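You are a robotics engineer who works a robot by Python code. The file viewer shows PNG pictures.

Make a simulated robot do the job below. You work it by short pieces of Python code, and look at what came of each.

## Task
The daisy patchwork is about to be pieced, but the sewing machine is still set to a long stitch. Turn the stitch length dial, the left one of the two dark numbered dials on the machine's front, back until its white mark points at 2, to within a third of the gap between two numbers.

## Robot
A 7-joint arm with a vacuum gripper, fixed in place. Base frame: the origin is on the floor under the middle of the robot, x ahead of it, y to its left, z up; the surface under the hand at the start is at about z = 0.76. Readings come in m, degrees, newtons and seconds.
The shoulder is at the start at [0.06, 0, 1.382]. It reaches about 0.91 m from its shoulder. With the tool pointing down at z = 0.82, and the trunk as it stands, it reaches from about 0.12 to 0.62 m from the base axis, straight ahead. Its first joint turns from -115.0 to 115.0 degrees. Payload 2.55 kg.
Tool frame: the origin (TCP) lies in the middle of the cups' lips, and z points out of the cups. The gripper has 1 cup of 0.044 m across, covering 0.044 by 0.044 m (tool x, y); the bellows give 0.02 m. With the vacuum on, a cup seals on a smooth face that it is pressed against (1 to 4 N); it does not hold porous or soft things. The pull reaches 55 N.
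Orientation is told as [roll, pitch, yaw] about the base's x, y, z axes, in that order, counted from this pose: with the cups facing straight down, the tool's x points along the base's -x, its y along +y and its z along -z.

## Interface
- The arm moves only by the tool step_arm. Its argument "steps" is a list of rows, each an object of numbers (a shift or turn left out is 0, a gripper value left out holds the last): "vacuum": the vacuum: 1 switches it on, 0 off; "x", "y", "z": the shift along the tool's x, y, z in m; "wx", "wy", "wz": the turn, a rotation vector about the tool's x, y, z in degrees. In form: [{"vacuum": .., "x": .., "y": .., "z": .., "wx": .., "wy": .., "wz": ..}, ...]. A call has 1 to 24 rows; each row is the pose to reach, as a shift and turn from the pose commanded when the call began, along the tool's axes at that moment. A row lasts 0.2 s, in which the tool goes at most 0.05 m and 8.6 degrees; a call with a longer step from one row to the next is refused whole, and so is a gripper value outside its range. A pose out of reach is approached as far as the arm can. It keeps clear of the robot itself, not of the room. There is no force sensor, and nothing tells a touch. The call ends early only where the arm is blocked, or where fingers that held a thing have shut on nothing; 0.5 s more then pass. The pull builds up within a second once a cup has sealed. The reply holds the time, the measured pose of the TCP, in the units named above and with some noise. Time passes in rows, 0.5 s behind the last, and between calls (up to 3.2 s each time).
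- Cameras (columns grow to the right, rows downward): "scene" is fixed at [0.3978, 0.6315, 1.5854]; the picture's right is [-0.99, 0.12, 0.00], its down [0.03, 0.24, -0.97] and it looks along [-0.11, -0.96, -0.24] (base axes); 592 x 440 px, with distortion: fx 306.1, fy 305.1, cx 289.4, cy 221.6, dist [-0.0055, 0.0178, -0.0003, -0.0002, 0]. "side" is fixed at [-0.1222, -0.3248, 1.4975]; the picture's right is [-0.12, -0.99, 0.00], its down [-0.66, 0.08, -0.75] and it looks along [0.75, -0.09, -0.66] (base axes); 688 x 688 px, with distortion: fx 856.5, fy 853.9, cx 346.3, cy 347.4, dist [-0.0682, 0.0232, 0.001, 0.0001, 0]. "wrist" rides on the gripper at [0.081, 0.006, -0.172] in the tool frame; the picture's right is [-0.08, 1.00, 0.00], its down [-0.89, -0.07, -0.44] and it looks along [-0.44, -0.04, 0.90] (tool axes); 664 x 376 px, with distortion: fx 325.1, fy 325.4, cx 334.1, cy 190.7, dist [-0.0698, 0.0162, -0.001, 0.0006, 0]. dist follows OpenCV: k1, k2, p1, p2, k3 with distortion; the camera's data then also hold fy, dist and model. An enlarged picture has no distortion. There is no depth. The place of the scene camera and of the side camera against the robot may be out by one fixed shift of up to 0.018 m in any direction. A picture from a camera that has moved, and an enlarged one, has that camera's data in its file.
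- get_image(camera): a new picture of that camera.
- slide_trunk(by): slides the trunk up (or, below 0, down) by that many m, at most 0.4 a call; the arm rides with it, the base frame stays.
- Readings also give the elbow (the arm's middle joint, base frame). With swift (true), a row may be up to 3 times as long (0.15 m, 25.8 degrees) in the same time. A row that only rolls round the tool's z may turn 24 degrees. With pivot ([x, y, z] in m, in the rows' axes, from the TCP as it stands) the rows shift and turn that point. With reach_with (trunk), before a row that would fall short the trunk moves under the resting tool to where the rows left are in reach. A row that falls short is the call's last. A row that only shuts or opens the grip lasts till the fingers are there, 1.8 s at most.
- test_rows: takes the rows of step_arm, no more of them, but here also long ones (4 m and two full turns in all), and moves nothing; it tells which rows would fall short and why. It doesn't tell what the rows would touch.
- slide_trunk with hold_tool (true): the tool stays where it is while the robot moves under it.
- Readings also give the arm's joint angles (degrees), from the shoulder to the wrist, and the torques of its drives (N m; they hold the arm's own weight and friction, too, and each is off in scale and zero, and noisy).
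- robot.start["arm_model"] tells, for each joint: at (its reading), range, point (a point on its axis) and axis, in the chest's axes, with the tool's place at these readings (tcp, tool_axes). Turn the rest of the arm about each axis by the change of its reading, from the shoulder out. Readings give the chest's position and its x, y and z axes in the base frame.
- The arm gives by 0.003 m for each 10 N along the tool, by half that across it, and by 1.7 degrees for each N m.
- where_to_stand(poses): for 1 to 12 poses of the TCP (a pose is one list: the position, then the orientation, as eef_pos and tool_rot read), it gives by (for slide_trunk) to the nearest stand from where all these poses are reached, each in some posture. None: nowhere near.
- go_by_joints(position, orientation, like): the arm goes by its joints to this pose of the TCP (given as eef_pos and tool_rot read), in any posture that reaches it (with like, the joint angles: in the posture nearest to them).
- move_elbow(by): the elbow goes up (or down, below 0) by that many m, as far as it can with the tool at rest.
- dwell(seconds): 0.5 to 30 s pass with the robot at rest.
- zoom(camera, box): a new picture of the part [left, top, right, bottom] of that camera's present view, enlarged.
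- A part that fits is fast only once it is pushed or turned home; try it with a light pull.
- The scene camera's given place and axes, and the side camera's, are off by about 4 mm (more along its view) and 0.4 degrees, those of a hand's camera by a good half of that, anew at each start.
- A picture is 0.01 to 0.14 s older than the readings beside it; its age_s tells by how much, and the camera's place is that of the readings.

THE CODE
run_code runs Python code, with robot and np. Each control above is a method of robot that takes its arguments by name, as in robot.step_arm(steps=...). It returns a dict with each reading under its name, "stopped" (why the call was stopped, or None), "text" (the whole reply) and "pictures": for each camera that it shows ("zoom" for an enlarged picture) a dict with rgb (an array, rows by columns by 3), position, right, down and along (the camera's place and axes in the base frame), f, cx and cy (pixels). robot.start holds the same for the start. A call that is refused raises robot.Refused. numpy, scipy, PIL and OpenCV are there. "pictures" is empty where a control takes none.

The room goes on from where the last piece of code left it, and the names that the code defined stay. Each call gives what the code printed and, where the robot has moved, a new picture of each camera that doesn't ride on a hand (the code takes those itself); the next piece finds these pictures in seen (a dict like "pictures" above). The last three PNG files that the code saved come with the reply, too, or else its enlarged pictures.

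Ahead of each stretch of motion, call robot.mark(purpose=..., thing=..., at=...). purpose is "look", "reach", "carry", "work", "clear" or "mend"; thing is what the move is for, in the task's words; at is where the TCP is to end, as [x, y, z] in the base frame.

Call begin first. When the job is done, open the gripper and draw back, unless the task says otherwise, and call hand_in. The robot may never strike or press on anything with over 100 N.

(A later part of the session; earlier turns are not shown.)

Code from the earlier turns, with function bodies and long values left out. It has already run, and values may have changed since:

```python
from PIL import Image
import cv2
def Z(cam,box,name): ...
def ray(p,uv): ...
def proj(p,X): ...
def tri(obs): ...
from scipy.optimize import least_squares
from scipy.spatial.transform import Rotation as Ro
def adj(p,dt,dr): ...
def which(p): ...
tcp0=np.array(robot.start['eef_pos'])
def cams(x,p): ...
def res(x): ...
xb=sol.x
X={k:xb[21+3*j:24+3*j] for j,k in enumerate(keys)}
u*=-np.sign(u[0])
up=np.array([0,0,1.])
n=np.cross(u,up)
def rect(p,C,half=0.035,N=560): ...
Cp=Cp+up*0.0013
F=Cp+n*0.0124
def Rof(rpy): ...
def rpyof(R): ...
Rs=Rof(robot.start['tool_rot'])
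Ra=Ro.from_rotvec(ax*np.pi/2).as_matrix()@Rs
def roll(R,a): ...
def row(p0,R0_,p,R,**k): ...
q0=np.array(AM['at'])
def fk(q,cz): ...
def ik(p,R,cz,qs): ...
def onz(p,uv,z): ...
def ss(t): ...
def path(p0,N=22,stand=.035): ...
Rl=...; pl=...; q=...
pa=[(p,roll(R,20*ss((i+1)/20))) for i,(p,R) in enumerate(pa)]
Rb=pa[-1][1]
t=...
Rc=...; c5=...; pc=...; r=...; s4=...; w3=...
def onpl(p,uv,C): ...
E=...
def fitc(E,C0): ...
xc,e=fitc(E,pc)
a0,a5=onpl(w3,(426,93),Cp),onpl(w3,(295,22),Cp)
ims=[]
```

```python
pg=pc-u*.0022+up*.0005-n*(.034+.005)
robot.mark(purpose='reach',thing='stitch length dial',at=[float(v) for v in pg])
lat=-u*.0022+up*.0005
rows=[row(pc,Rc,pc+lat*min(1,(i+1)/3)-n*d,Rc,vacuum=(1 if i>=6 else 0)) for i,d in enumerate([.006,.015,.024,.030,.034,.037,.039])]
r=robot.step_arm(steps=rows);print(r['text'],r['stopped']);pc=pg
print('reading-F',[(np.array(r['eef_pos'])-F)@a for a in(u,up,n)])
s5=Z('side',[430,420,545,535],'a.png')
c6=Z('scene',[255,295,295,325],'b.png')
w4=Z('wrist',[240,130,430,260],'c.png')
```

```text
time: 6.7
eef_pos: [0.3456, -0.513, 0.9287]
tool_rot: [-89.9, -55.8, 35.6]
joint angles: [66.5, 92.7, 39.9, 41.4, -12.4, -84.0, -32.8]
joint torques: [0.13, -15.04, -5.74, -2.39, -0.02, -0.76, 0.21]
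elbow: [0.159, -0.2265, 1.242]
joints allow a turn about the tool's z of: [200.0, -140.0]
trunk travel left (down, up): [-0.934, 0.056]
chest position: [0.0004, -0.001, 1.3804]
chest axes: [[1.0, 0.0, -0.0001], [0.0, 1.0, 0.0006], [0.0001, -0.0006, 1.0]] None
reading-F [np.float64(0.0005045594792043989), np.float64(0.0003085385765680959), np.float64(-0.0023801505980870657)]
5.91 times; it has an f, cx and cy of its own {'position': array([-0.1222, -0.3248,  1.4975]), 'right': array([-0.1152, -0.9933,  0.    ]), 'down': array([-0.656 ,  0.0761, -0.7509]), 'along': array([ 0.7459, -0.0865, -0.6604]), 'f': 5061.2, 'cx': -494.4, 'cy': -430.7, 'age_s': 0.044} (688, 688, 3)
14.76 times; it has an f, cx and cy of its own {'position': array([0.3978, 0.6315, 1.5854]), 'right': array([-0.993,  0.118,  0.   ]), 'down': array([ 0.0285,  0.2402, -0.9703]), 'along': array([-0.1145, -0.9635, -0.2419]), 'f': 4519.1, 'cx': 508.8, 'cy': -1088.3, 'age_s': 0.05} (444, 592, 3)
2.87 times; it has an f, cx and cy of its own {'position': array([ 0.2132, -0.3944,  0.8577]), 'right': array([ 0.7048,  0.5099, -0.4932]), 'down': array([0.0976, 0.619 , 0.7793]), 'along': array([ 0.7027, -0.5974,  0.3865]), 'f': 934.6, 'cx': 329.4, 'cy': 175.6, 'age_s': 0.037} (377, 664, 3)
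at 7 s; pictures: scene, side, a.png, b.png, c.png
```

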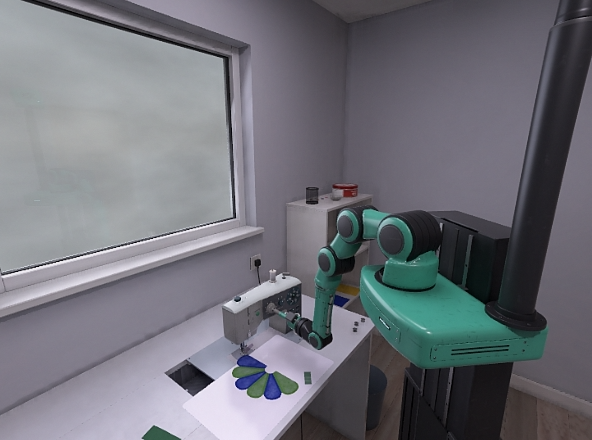

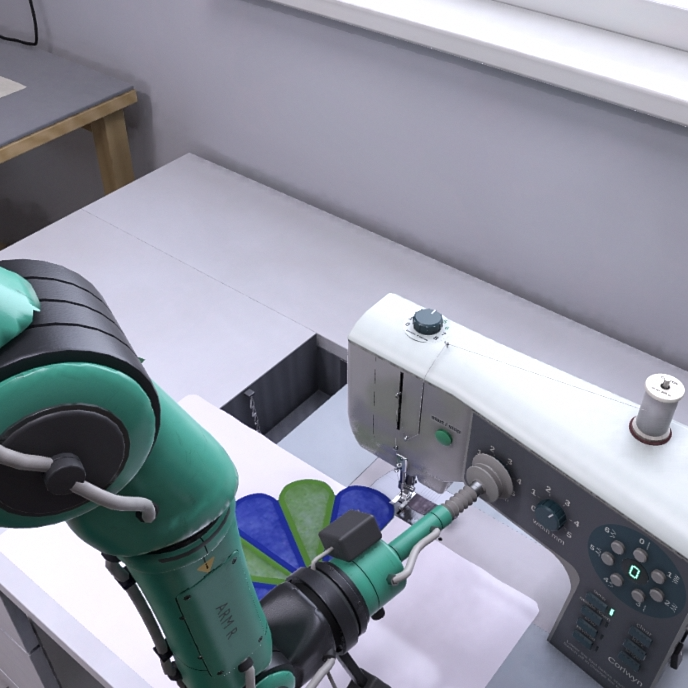

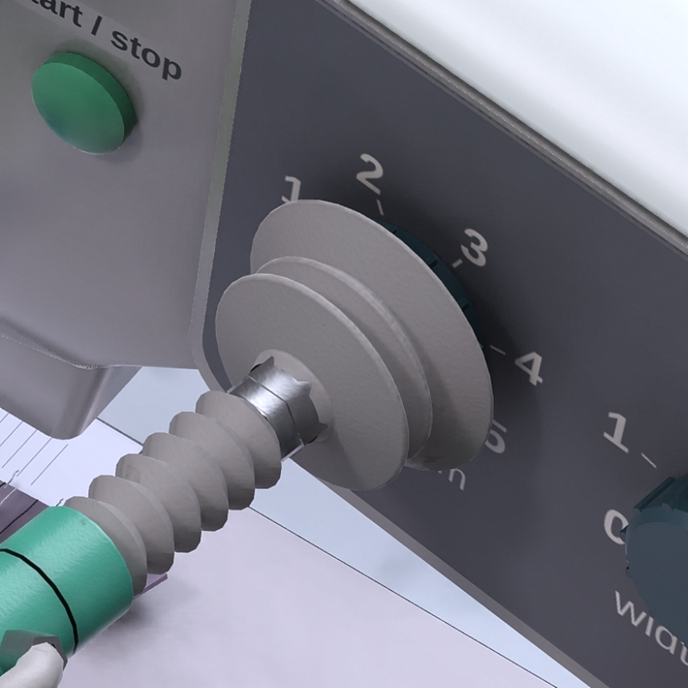

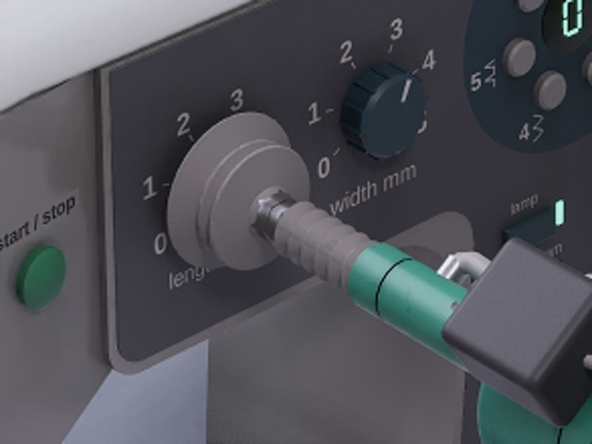

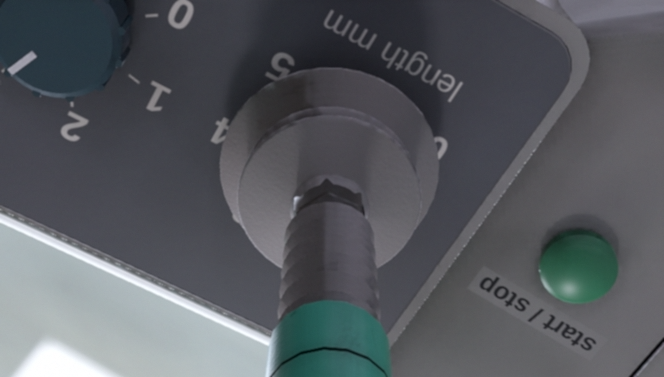

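```python
E=[(s5,e) for e in[(251,255),(260,223),(300,200),(340,205),(380,224),(420,258),(455,300),(483,350),(493,405),(485,445),(460,468)]]+[(c6,e) for e in[(167,212),(175,175),(195,142),(220,121),(248,112),(272,119),(285,135),(173,245),(190,264)]]
xc,e=fitc(E,pc);print(xc,e,'cup-F in u,up,n',[(xc[:3]-F)@a for a in(u,up,n)])
w5=Z('wrist',[240,130,430,260],'c.png')
Image.fromarray(cv2.resize(np.hstack([p['rgb'][50:330,210:450] for p in(w3,w4,w5)]),None,fx=2,fy=2,interpolation=cv2.INTER_CUBIC)).save('a.png')
def unroll(p,rad=.0147):
    a=np.radians(np.arange(-60,110,.125));hh=np.arange(-.003,.013,.00005)
    G=Cp+rad*(np.sin(a)[None,:,None]*u+np.cos(a)[None,:,None]*up)+hh[:,None,None]*n
    uv=proj(cams(xb,p),G).astype(np.float32)
    return np.clip(cv2.remap(p['rgb'],uv[...,0],uv[...,1],cv2.INTER_CUBIC)*2.5,0,255).astype(np.uint8)
s6=Z('side',[430,420,545,535],'b.png')
Image.fromarray(np.vstack([unroll(p) for p in(s4,s5,s6)])).save('c.png')
```

```text
[ 0.3475 -0.5147  0.9277  0.0226] 0.3406252177149058 cup-F in u,up,n [np.float64(-1.0343355672040274e-05), np.float64(-0.0006615597978238963), np.float64(-0.004881775150642243)]
2.87 times; it has an f, cx and cy of its own {'position': array([ 0.2132, -0.3944,  0.8577]), 'right': array([ 0.7048,  0.5099, -0.4932]), 'down': array([0.0976, 0.619 , 0.7793]), 'along': array([ 0.7027, -0.5974,  0.3865]), 'f': 934.6, 'cx': 329.4, 'cy': 175.6, 'age_s': 0.037} (377, 664, 3)
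5.91 times; it has an f, cx and cy of its own {'position': array([-0.1222, -0.3248,  1.4975]), 'right': array([-0.1152, -0.9933,  0.    ]), 'down': array([-0.656 ,  0.0761, -0.7509]), 'along': array([ 0.7459, -0.0865, -0.6604]), 'f': 5061.2, 'cx': -494.4, 'cy': -430.7, 'age_s': 0.044} (688, 688, 3)
at 7 s; pictures: a.png, b.png, c.png
```

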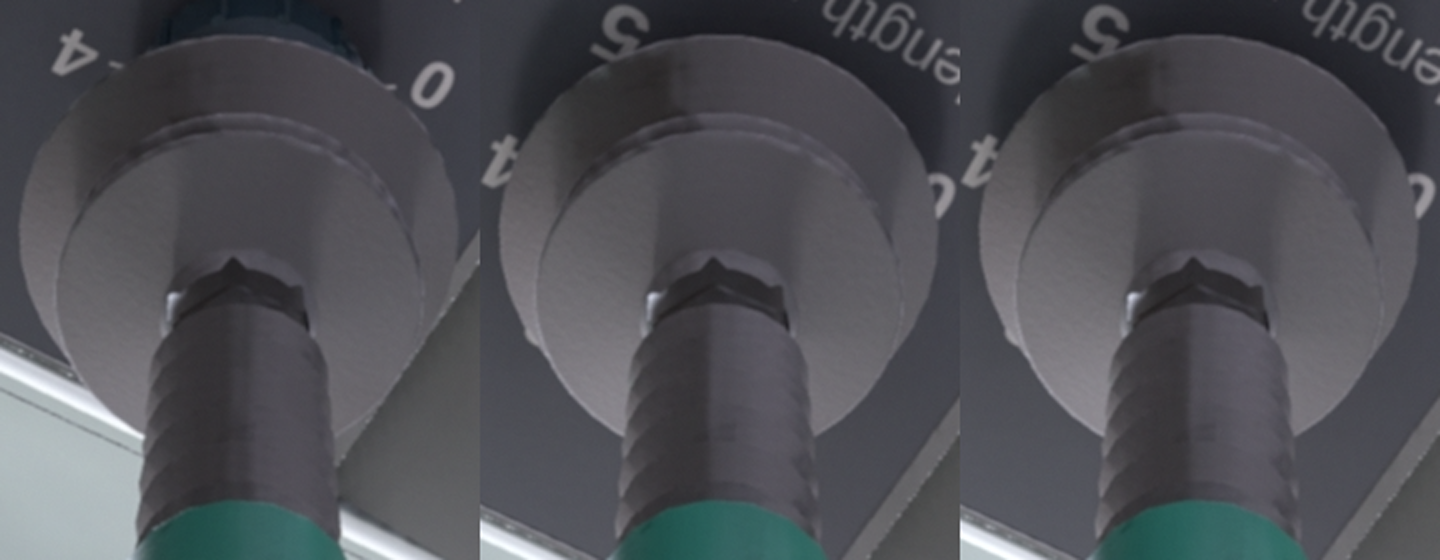

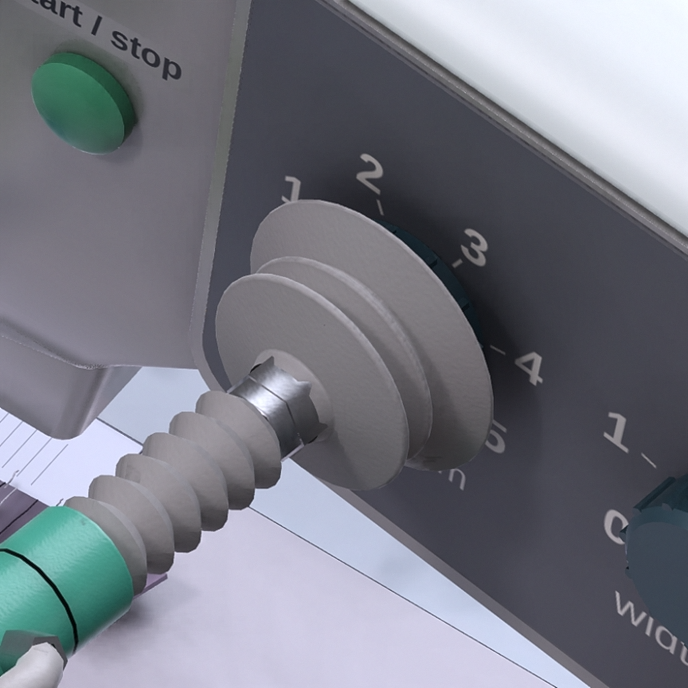

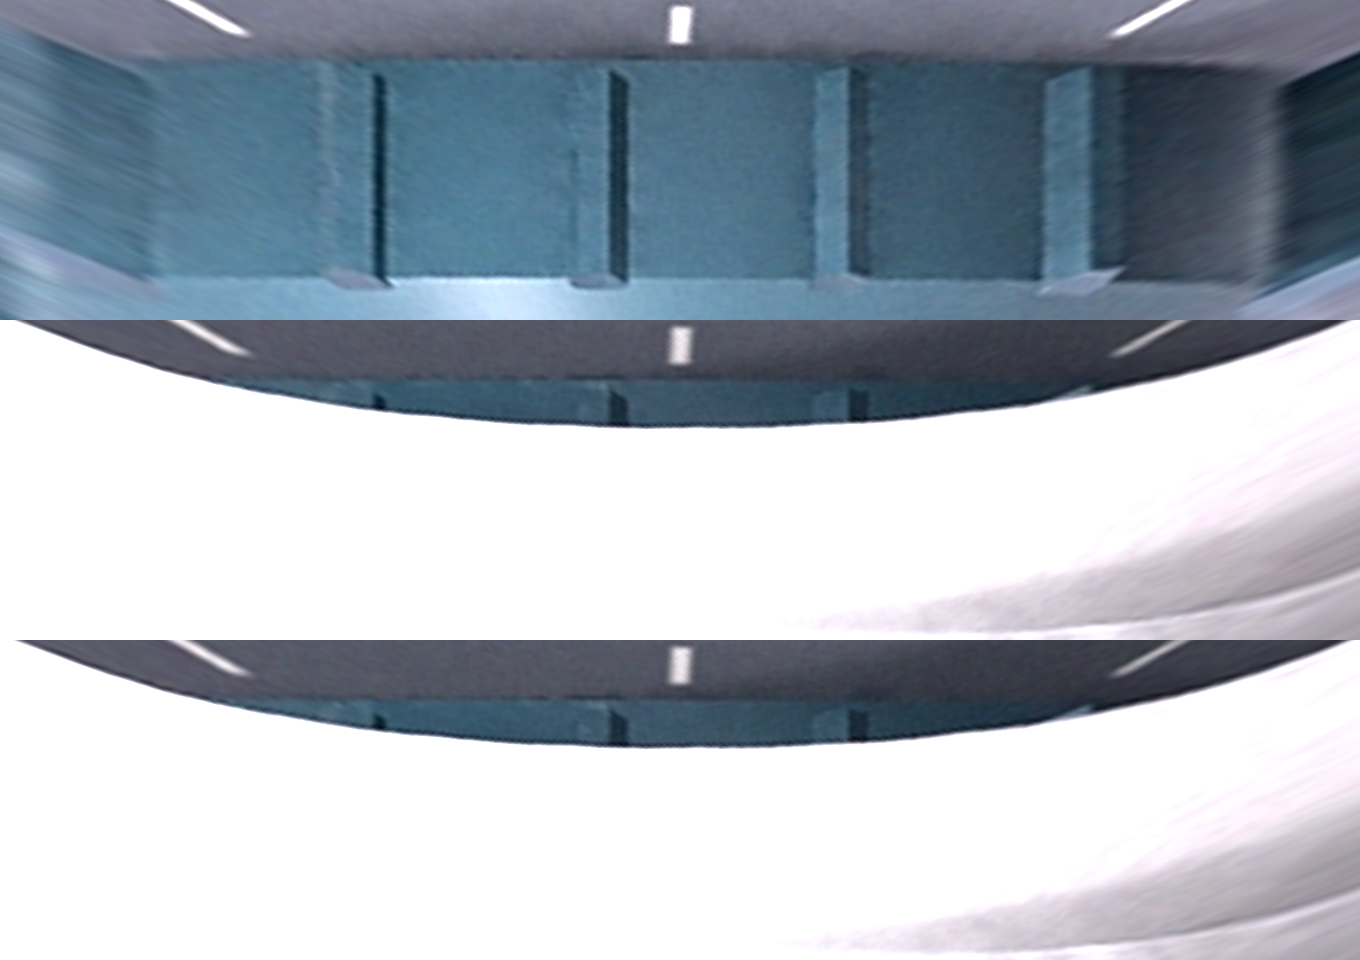

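```python
robot.mark(purpose='work',thing='stitch length dial',at=[float(v) for v in pc])
r=robot.step_arm(steps=[dict(wz=a) for a in(-3,-8,-12)]);Rc=roll(Rc,-12);print(r['text'],r['stopped'])
s7=Z('side',[430,420,545,535],'b.png')
w6=Z('wrist',[240,130,430,260],'a.png')
Image.fromarray(np.vstack([unroll(p) for p in(s6,s7)])).save('c.png')
```

```text
time: 7.7
eef_pos: [0.346, -0.5127, 0.9288]
tool_rot: [-90.1, -44.2, 36.1]
joint angles: [66.4, 92.8, 40.2, 40.8, -12.4, -84.0, -44.4]
joint torques: [-0.05, -15.05, -5.96, -2.49, -0.09, -0.66, 0.27]
elbow: [0.1583, -0.2279, 1.241]
joints allow a turn about the tool's z of: [210.0, -120.0]
trunk travel left (down, up): [-0.934, 0.056]
chest position: [0.0004, -0.0009, 1.3804]
chest axes: [[1.0, 0.0, -0.0001], [0.0, 1.0, 0.0006], [0.0001, -0.0006, 1.0]] None
5.91 times; it has an f, cx and cy of its own {'position': array([-0.1222, -0.3248,  1.4975]), 'right': array([-0.1152, -0.9933,  0.    ]), 'down': array([-0.656 ,  0.0761, -0.7509]), 'along': array([ 0.7459, -0.0865, -0.6604]), 'f': 5061.2, 'cx': -494.4, 'cy': -430.7, 'age_s': 0.029} (688, 688, 3)
2.87 times; it has an f, cx and cy of its own {'position': array([ 0.2034, -0.4038,  0.8676]), 'right': array([ 0.6096,  0.4408, -0.6587]), 'down': array([0.2156, 0.7075, 0.6729]), 'along': array([ 0.7628, -0.5523,  0.3364]), 'f': 934.6, 'cx': 329.4, 'cy': 175.6, 'age_s': 0.022} (377, 664, 3)
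at 8 s; pictures: scene, side, b.png, a.png, c.png
```

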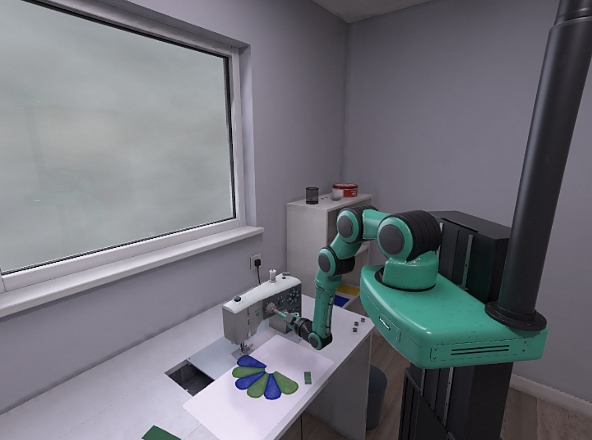

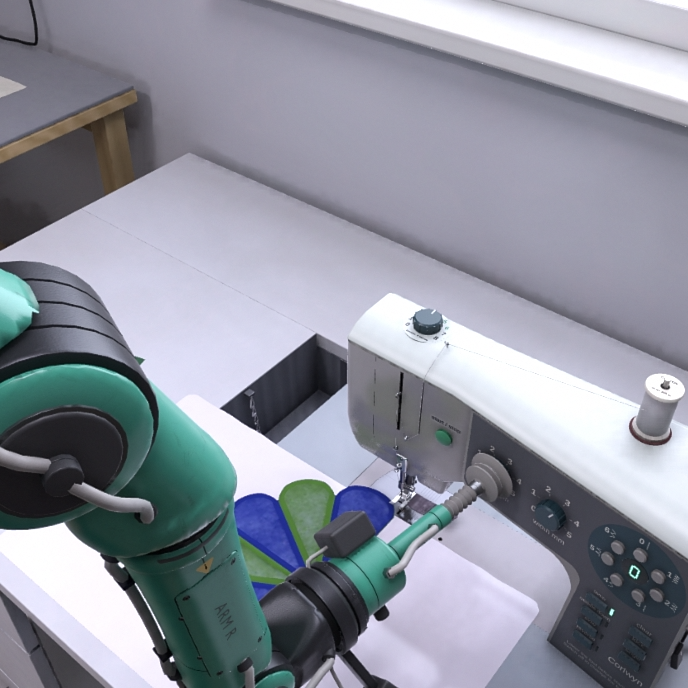

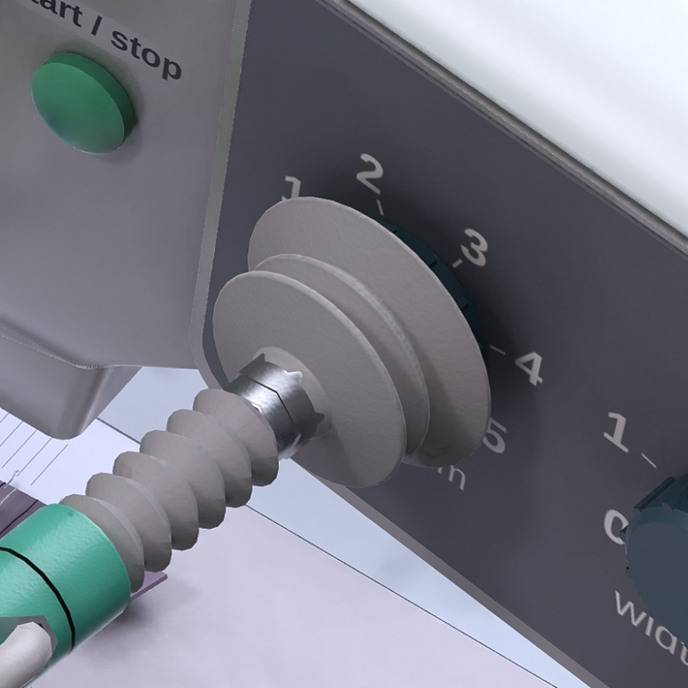

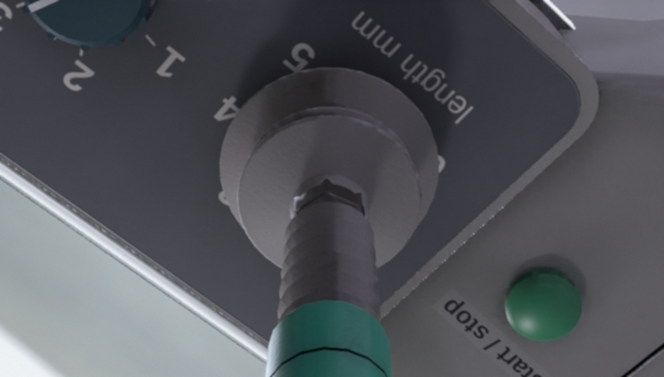

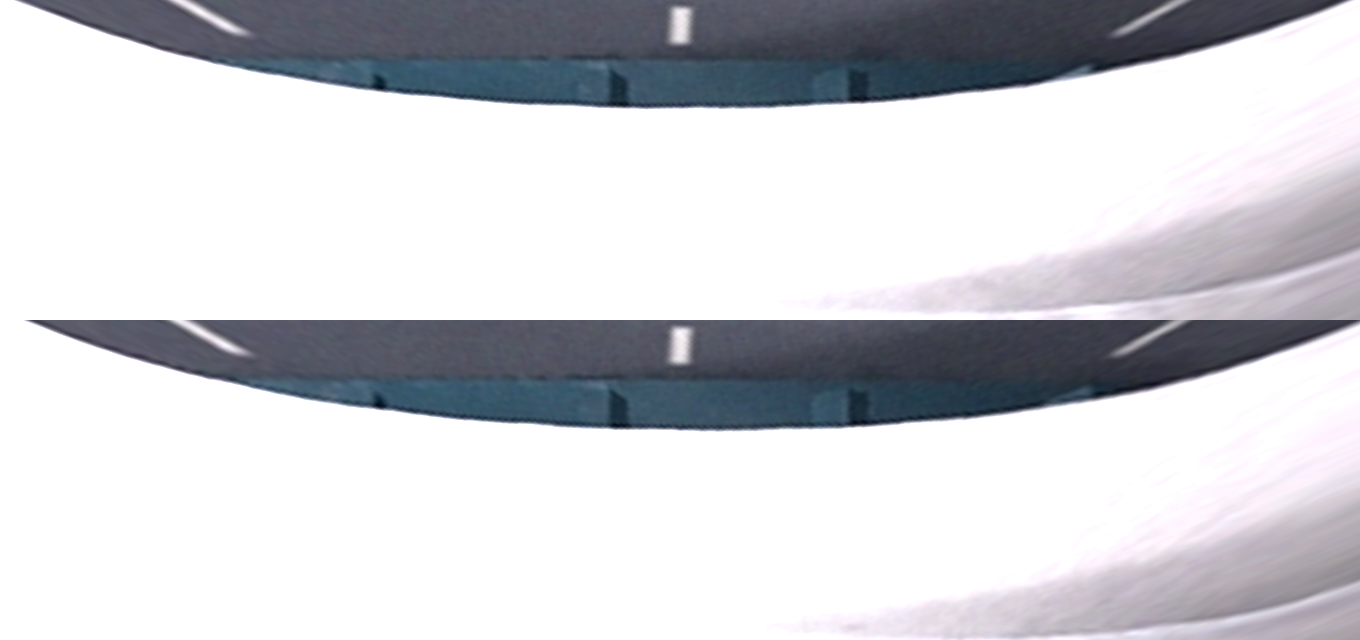

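```python
pg=pc-n*.005
robot.mark(purpose='reach',thing='stitch length dial',at=[float(v) for v in pg])
r=robot.step_arm(steps=[dict(z=a) for a in(.002,.004,.005)]);pc=pg;print(r['text'],r['stopped'])
print('reading-F',[(np.array(r['eef_pos'])-F)@a for a in(u,up,n)])
s8=Z('side',[430,420,545,535],'b.png')
w7=Z('wrist',[240,130,430,260],'a.png')
c7=Z('scene',[255,295,295,325],'c.png')
Image.fromarray(cv2.resize(np.hstack([p['rgb'][50:330,210:450] for p in(w6,w7)]),None,fx=2,fy=2,interpolation=cv2.INTER_CUBIC)).save('a.png')
def shift(a,b,box,m=40):
    l,t,rr,bb=box;A=a['rgb'][t:bb,l:rr].astype(np.float32);l0,t0=max(0,l-m),max(0,t-m)
    M=cv2.matchTemplate(b['rgb'][t0:bb+m,l0:rr+m].astype(np.float32),A,cv2.TM_CCOEFF_NORMED);_,v,_,loc=cv2.minMaxLoc(M);return loc[0]+l0-l,loc[1]+t0-t,round(v,2)
print('cup',shift(s7,s8,(260,260,420,400)),'tube',shift(s7,s8,(30,510,110,640)),'per mm',proj(cams(xb,s8),F-n*.001)-proj(cams(xb,s8),F))
print('wrist',shift(w6,w7,(280,90,380,220)))
```

```text
time: 8.4
eef_pos: [0.3483, -0.5158, 0.9296]
tool_rot: [-90.2, -44.3, 36.0]
joint angles: [66.3, 93.2, 39.5, 40.3, -12.3, -83.3, -44.2]
joint torques: [0.47, -14.75, -6.07, -3.0, -0.16, -0.67, 0.28]
elbow: [0.1555, -0.2274, 1.2387]
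joints allow a turn about the tool's z of: [210.0, -120.0]
trunk travel left (down, up): [-0.934, 0.056]
chest position: [0.0004, -0.001, 1.3803]
chest axes: [[1.0, 0.0, -0.0001], [0.0, 1.0, 0.0006], [0.0001, -0.0006, 1.0]] None
reading-F [np.float64(-2.7188267757023667e-05), np.float64(0.0012085385765681078), np.float64(-0.00623336280786756)]
5.91 times; it has an f, cx and cy of its own {'position': array([-0.1222, -0.3248,  1.4975]), 'right': array([-0.1152, -0.9933,  0.    ]), 'down': array([-0.656 ,  0.0761, -0.7509]), 'along': array([ 0.7459, -0.0865, -0.6604]), 'f': 5061.2, 'cx': -494.4, 'cy': -430.7, 'age_s': 0.048} (688, 688, 3)
2.87 times; it has an f, cx and cy of its own {'position': array([ 0.2047, -0.4078,  0.8678]), 'right': array([ 0.611 ,  0.4403, -0.6578]), 'down': array([0.2154, 0.7071, 0.6735]), 'along': array([ 0.7617, -0.5532,  0.3372]), 'f': 934.6, 'cx': 329.4, 'cy': 175.6, 'age_s': 0.041} (377, 664, 3)
14.76 times; it has an f, cx and cy of its own {'position': array([0.3978, 0.6315, 1.5854]), 'right': array([-0.993,  0.118,  0.   ]), 'down': array([ 0.0285,  0.2402, -0.9703]), 'along': array([-0.1145, -0.9635, -0.2419]), 'f': 4519.1, 'cx': 508.8, 'cy': -1088.3, 'age_s': 0.021} (444, 592, 3)
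cup (23, -16, 0.79) tube (25, -17, 0.98) per mm [ 4.4908 -3.5997]
wrist (0, 0, 0.99)
at 8 s; pictures: scene, side, b.png, c.png, a.png
```

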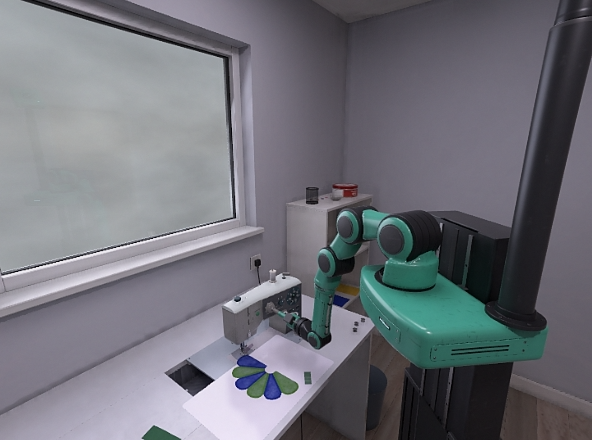

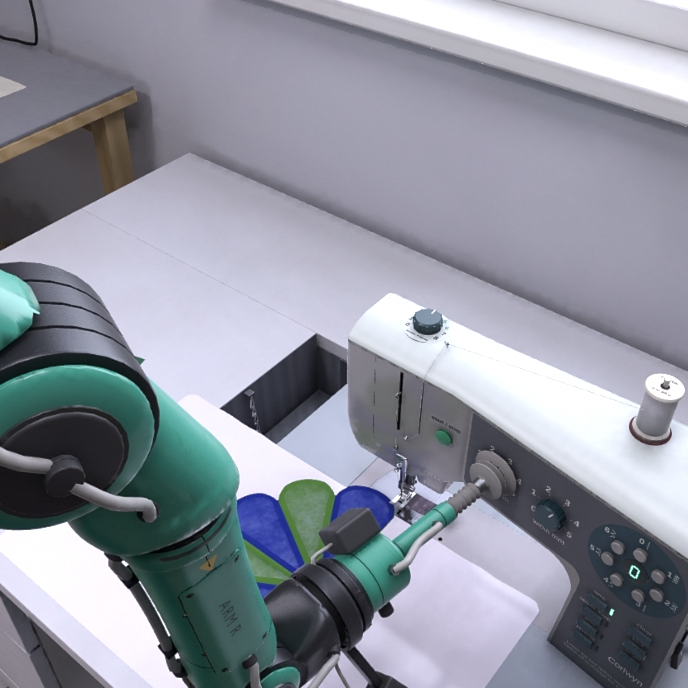

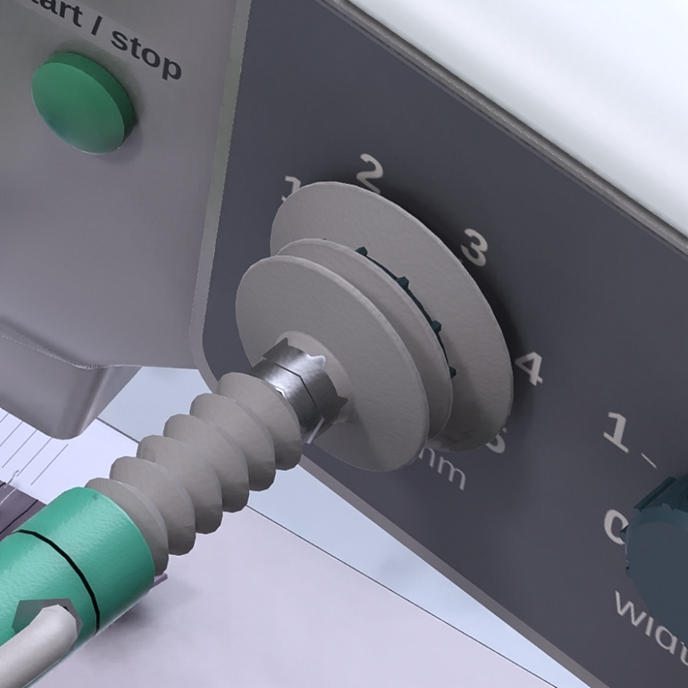

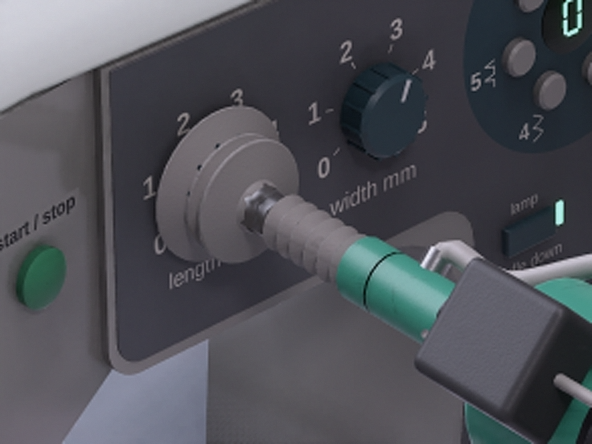

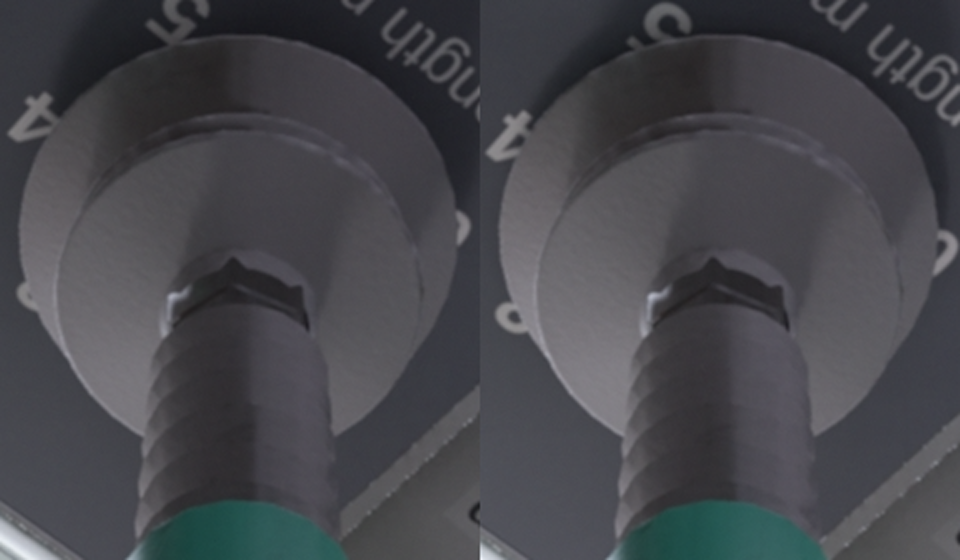

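```python
robot.mark(purpose='work',thing='stitch length dial',at=[float(v) for v in pc])
r=robot.step_arm(steps=[dict(wz=a) for a in(-3,-7,-10)]);Rc=roll(Rc,-10);print(r['text'],r['stopped'])
print('reading-F',[(np.array(r['eef_pos'])-F)@a for a in(u,up,n)])
s9=Z('side',[430,420,545,535],'b.png')
w8=robot.zoom(camera='wrist',box=[240,130,430,260])['pictures']['zoom'];print('wrist',shift(w7,w8,(280,90,380,220)))
Image.fromarray(np.vstack([unroll(p) for p in(s4,s8,s9)])).save('c.png')
```

```text
time: 9.6
eef_pos: [0.3503, -0.5171, 0.9284]
tool_rot: [-90.3, -34.2, 36.0]
joint angles: [66.2, 93.4, 39.6, 39.7, -12.2, -83.1, -54.4]
joint torques: [0.56, -15.46, -6.62, -2.78, -0.25, -0.66, 0.29]
elbow: [0.159, -0.2267, 1.2358]
joints allow a turn about the tool's z of: [220.0, -110.0]
trunk travel left (down, up): [-0.934, 0.056]
chest position: [0.0004, -0.0009, 1.3803]
chest axes: [[1.0, 0.0, -0.0001], [0.0, 1.0, 0.0006], [0.0001, -0.0006, 1.0]] None
reading-F [np.float64(-0.0008771693087995263), np.float64(8.538576568128953e-06), np.float64(-0.008462158947012688)]
5.91 times; it has an f, cx and cy of its own {'position': array([-0.1222, -0.3248,  1.4975]), 'right': array([-0.1152, -0.9933,  0.    ]), 'down': array([-0.656 ,  0.0761, -0.7509]), 'along': array([ 0.7459, -0.0865, -0.6604]), 'f': 5061.2, 'cx': -494.4, 'cy': -430.7, 'age_s': 0.051} (688, 688, 3)
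wrist (0, 0, 0.94)
at 10 s; pictures: scene, side, b.png, c.png
```

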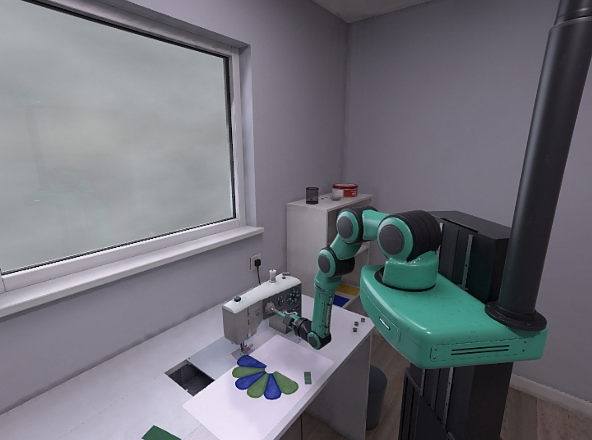

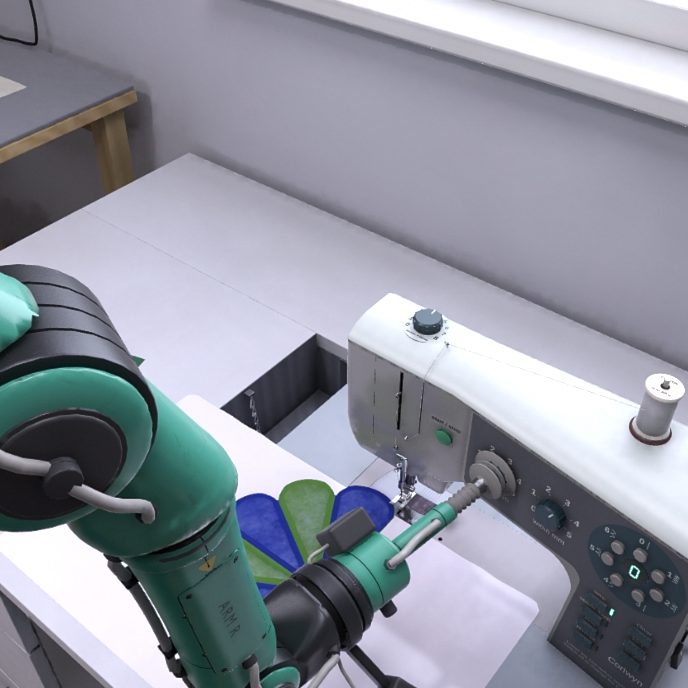

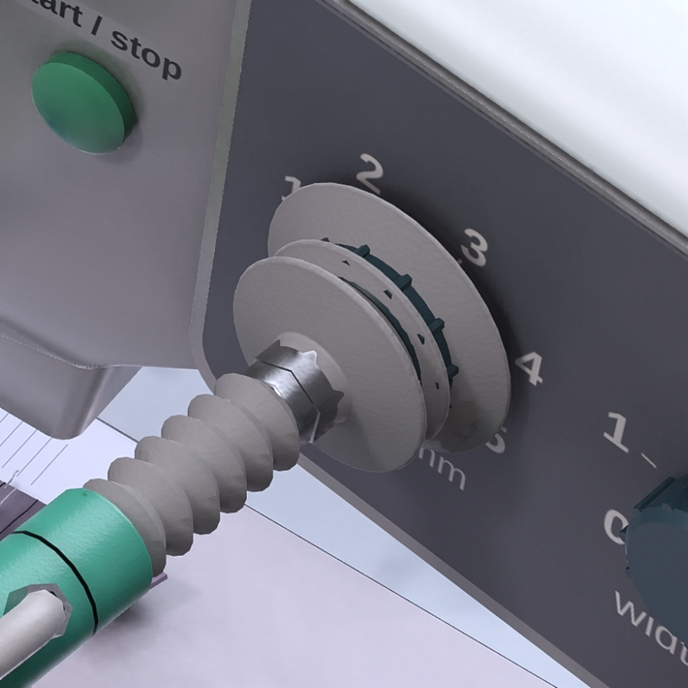

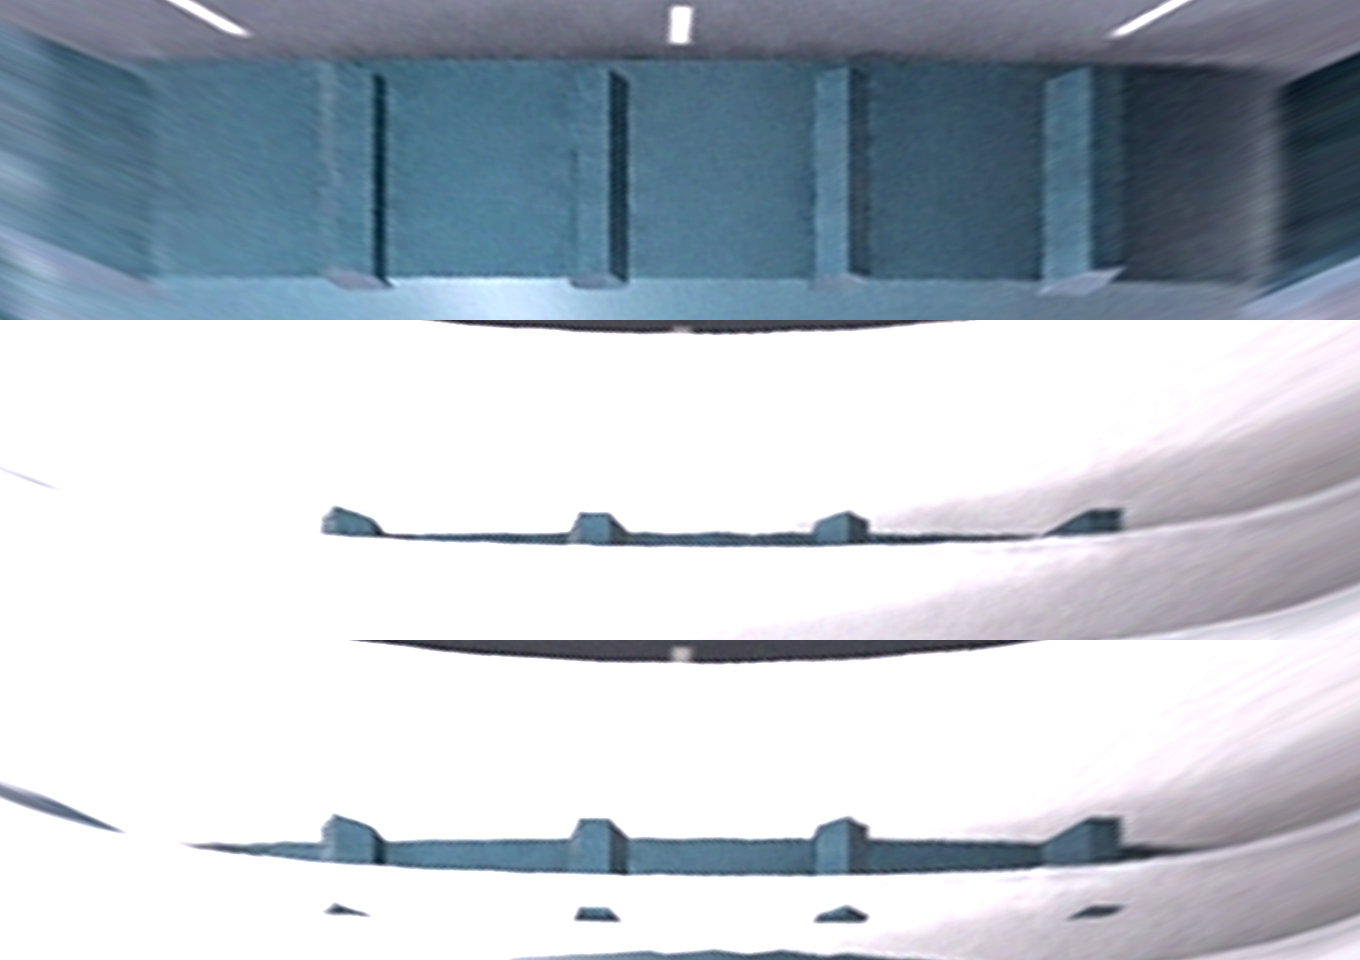

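```python
pg=pc-n*.006+u*.0003+up*.0007
robot.mark(purpose='work',thing='stitch length dial',at=[float(v) for v in pg])
r=robot.step_arm(steps=[dict(vacuum=0)]+[row(pc,Rc,pc+(pg-pc)*a,Rc) for a in(.15,.4,.75,1)]);pc=pg;print(r['text'],r['stopped'])
print('reading-F',[(np.array(r['eef_pos'])-F)@a for a in(u,up,n)])
s10=Z('side',[430,420,545,535],'b.png')
w9=Z('wrist',[240,130,430,260],'a.png');print('wrist',shift(w8,w9,(280,90,380,220)))
c8=Z('scene',[255,295,295,325],'c.png')
print('cup',shift(s9,s10,(250,310,360,430)),'tube',shift(s9,s10,(60,490,150,580)))
```

```text
time: 11.5
eef_pos: [0.3512, -0.5218, 0.9298]
tool_rot: [-90.1, -34.2, 36.0]
joint angles: [66.1, 93.8, 38.9, 39.2, -12.2, -82.2, -54.2]
joint torques: [0.29, -15.44, -6.94, -3.71, 0.03, -0.86, 0.23]
elbow: [0.1599, -0.2245, 1.2374]
joints allow a turn about the tool's z of: [220.0, -120.0]
trunk travel left (down, up): [-0.934, 0.056]
chest position: [0.0002, -0.0008, 1.3803]
chest axes: [[1.0, 0.0, 0.0001], [0.0, 1.0, 0.0005], [-0.0001, -0.0005, 1.0]] None
reading-F [np.float64(0.0011649470691475114), np.float64(0.0014085385765680858), np.float64(-0.012789948301743443)]
5.91 times; it has an f, cx and cy of its own {'position': array([-0.1222, -0.3248,  1.4975]), 'right': array([-0.1152, -0.9933,  0.    ]), 'down': array([-0.656 ,  0.0761, -0.7509]), 'along': array([ 0.7459, -0.0865, -0.6604]), 'f': 5061.2, 'cx': -494.4, 'cy': -430.7, 'age_s': 0.023} (688, 688, 3)
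2.87 times; it has an f, cx and cy of its own {'position': array([ 0.1995, -0.4196,  0.8781]), 'right': array([ 0.5068,  0.3666, -0.7802]), 'down': array([0.3029, 0.7717, 0.5593]), 'along': array([ 0.8071, -0.5198,  0.28  ]), 'f': 934.6, 'cx': 329.4, 'cy': 175.6, 'age_s': 0.049} (377, 664, 3)
wrist (0, 12, 0.96)
14.76 times; it has an f, cx and cy of its own {'position': array([0.3978, 0.6315, 1.5854]), 'right': array([-0.993,  0.118,  0.   ]), 'down': array([ 0.0285,  0.2402, -0.9703]), 'along': array([-0.1145, -0.9635, -0.2419]), 'f': 4519.1, 'cx': 508.8, 'cy': -1088.3, 'age_s': 0.029} (444, 592, 3)
cup (6, -3, 1.0) tube (32, -23, 0.99)
at 12 s; pictures: scene, side, b.png, a.png, c.png
```

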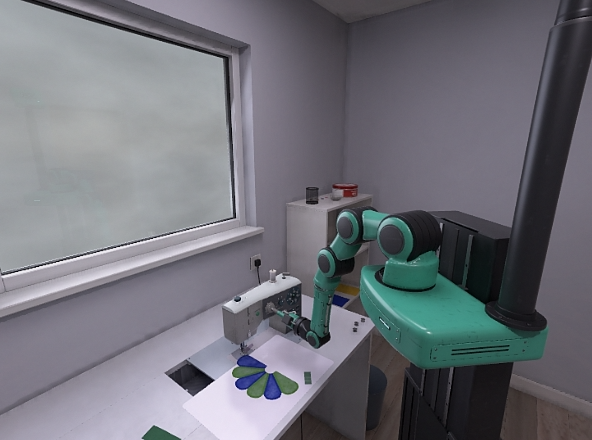

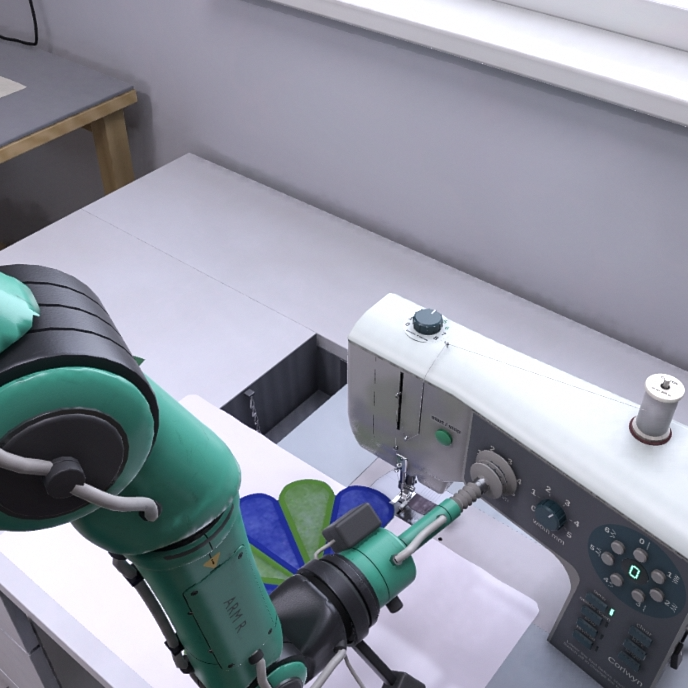

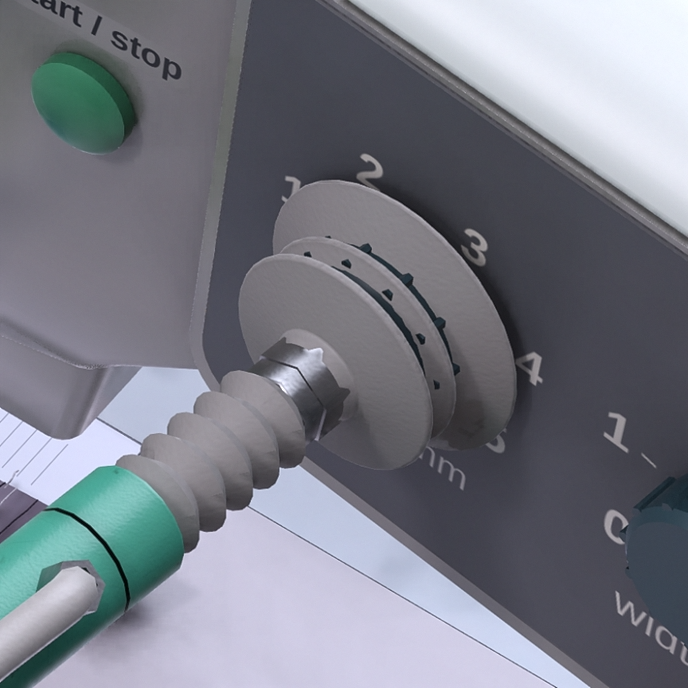

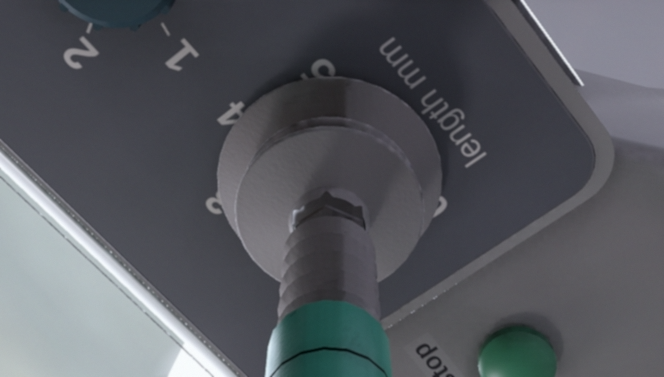

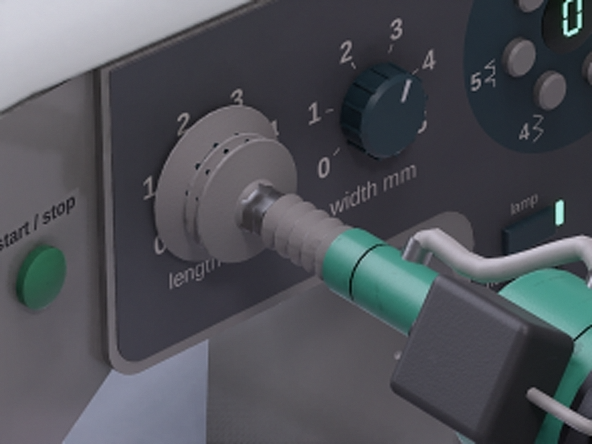

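```python
from scipy.ndimage import map_coordinates,gaussian_filter
def edges(p,C,angs,r0=.0223):
    g=gaussian_filter(p['rgb'].astype(float).mean(2),1.);out=[];rr=np.arange(r0-.002,r0+.002,.00003)
    for a in np.radians(angs):
        uv=proj(cams(xb,p),C+rr[:,None]*(np.sin(a)*u+np.cos(a)*up));v=map_coordinates(g,uv.T[::-1],order=1)
        i=np.argmin(np.gradient(v));out.append((p,tuple(uv[i])))
    return out
def lip(s,c,C):
    for _ in range(2):
        E=edges(s,C,np.arange(-85,135,4))+edges(c,C,np.arange(-150,55,4))
        so=least_squares(lambda x:[(np.linalg.norm(onpl(p,e,x[:3])-x[:3])-x[3])*1000 for p,e in E],[*C,.0223],loss='cauchy',f_scale=.1);C=so.x[:3]
    return np.array([(C-F)@a for a in(u,up,n)]+[so.x[3]])*1000
print(lip(s5,c6,F-n*.0048-up*.0006),lip(s8,c7,F-n*.0098),lip(s10,c8,F-n*.0108))
Image.fromarray(np.vstack([unroll(p) for p in(s4,s9,s10)])).save('c.png')
```

```text
[-0.0905 -0.3714 -4.8148 22.4821] [-0.2677 -0.2977 -9.4053 22.5845] [ -0.2558  -0.4554 -10.2114  22.5706]
at 12 s; pictures: c.png
```

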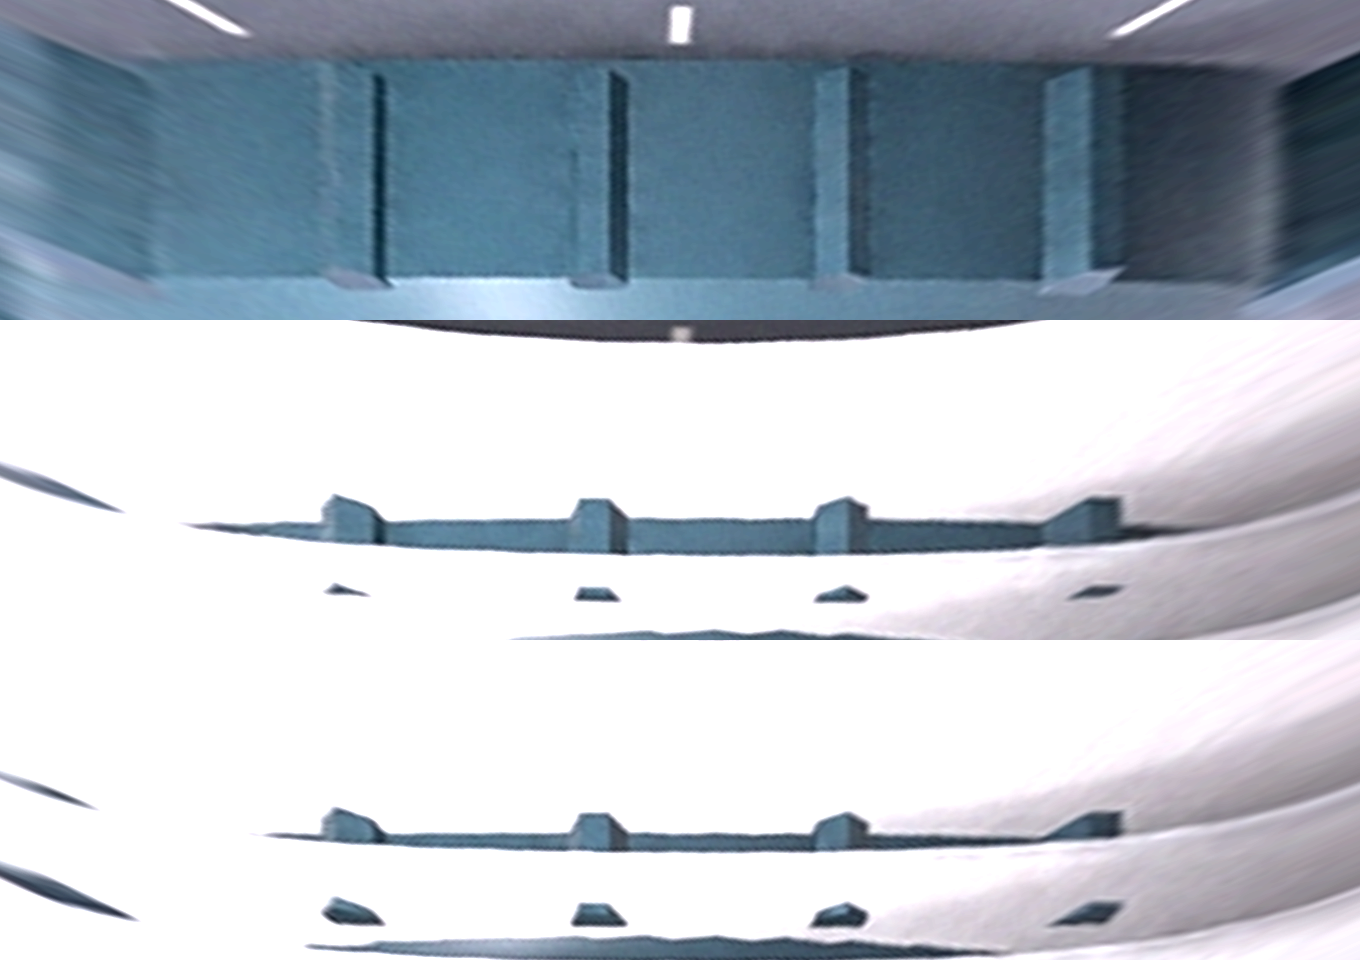

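```python
robot.mark(purpose='work',thing='stitch length dial',at=[float(v) for v in pc-n*.004])
r=robot.step_arm(steps=[dict(z=.003),dict(z=.004,wz=-2),dict(z=.004,wz=-7),dict(z=.004,wz=-10)]);Rc=roll(Rc,-10);pc=pc-n*.004;print(r['text'],r['stopped'])
s11=Z('side',[430,420,545,535],'b.png')
w10=robot.zoom(camera='wrist',box=[240,130,430,260])['pictures']['zoom'];print('wrist',shift(w7,w10,(280,90,380,220)))
c9=robot.zoom(camera='scene',box=[255,295,295,325])['pictures']['zoom'];print(lip(s11,c9,F-n*.0103))
Image.fromarray(np.vstack([unroll(p) for p in(s4,s10,s11)])).save('c.png')
```

```text
time: 12.7
eef_pos: [0.3545, -0.5237, 0.9301]
tool_rot: [-90.1, -24.2, 35.8]
joint angles: [65.9, 93.9, 38.8, 38.6, -11.8, -81.6, -64.0]
joint torques: [-0.61, -16.74, -7.97, -3.8, -0.13, -0.85, 0.17]
elbow: [0.1579, -0.226, 1.2367]
joints allow a turn about the tool's z of: [230.0, -110.0]
trunk travel left (down, up): [-0.934, 0.056]
chest position: [0.0001, -0.0007, 1.3803]
chest axes: [[1.0, -0.0001, 0.0002], [0.0001, 1.0, 0.0004], [-0.0002, -0.0004, 1.0]] None
5.91 times; it has an f, cx and cy of its own {'position': array([-0.1222, -0.3248,  1.4975]), 'right': array([-0.1152, -0.9933,  0.    ]), 'down': array([-0.656 ,  0.0761, -0.7509]), 'along': array([ 0.7459, -0.0865, -0.6604]), 'f': 5061.2, 'cx': -494.4, 'cy': -430.7, 'age_s': 0.042} (688, 688, 3)
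wrist (0, 22, 0.8)
[ -0.217    0.4189 -10.2579  22.5357]
at 13 s; pictures: scene, side, b.png, c.png
```

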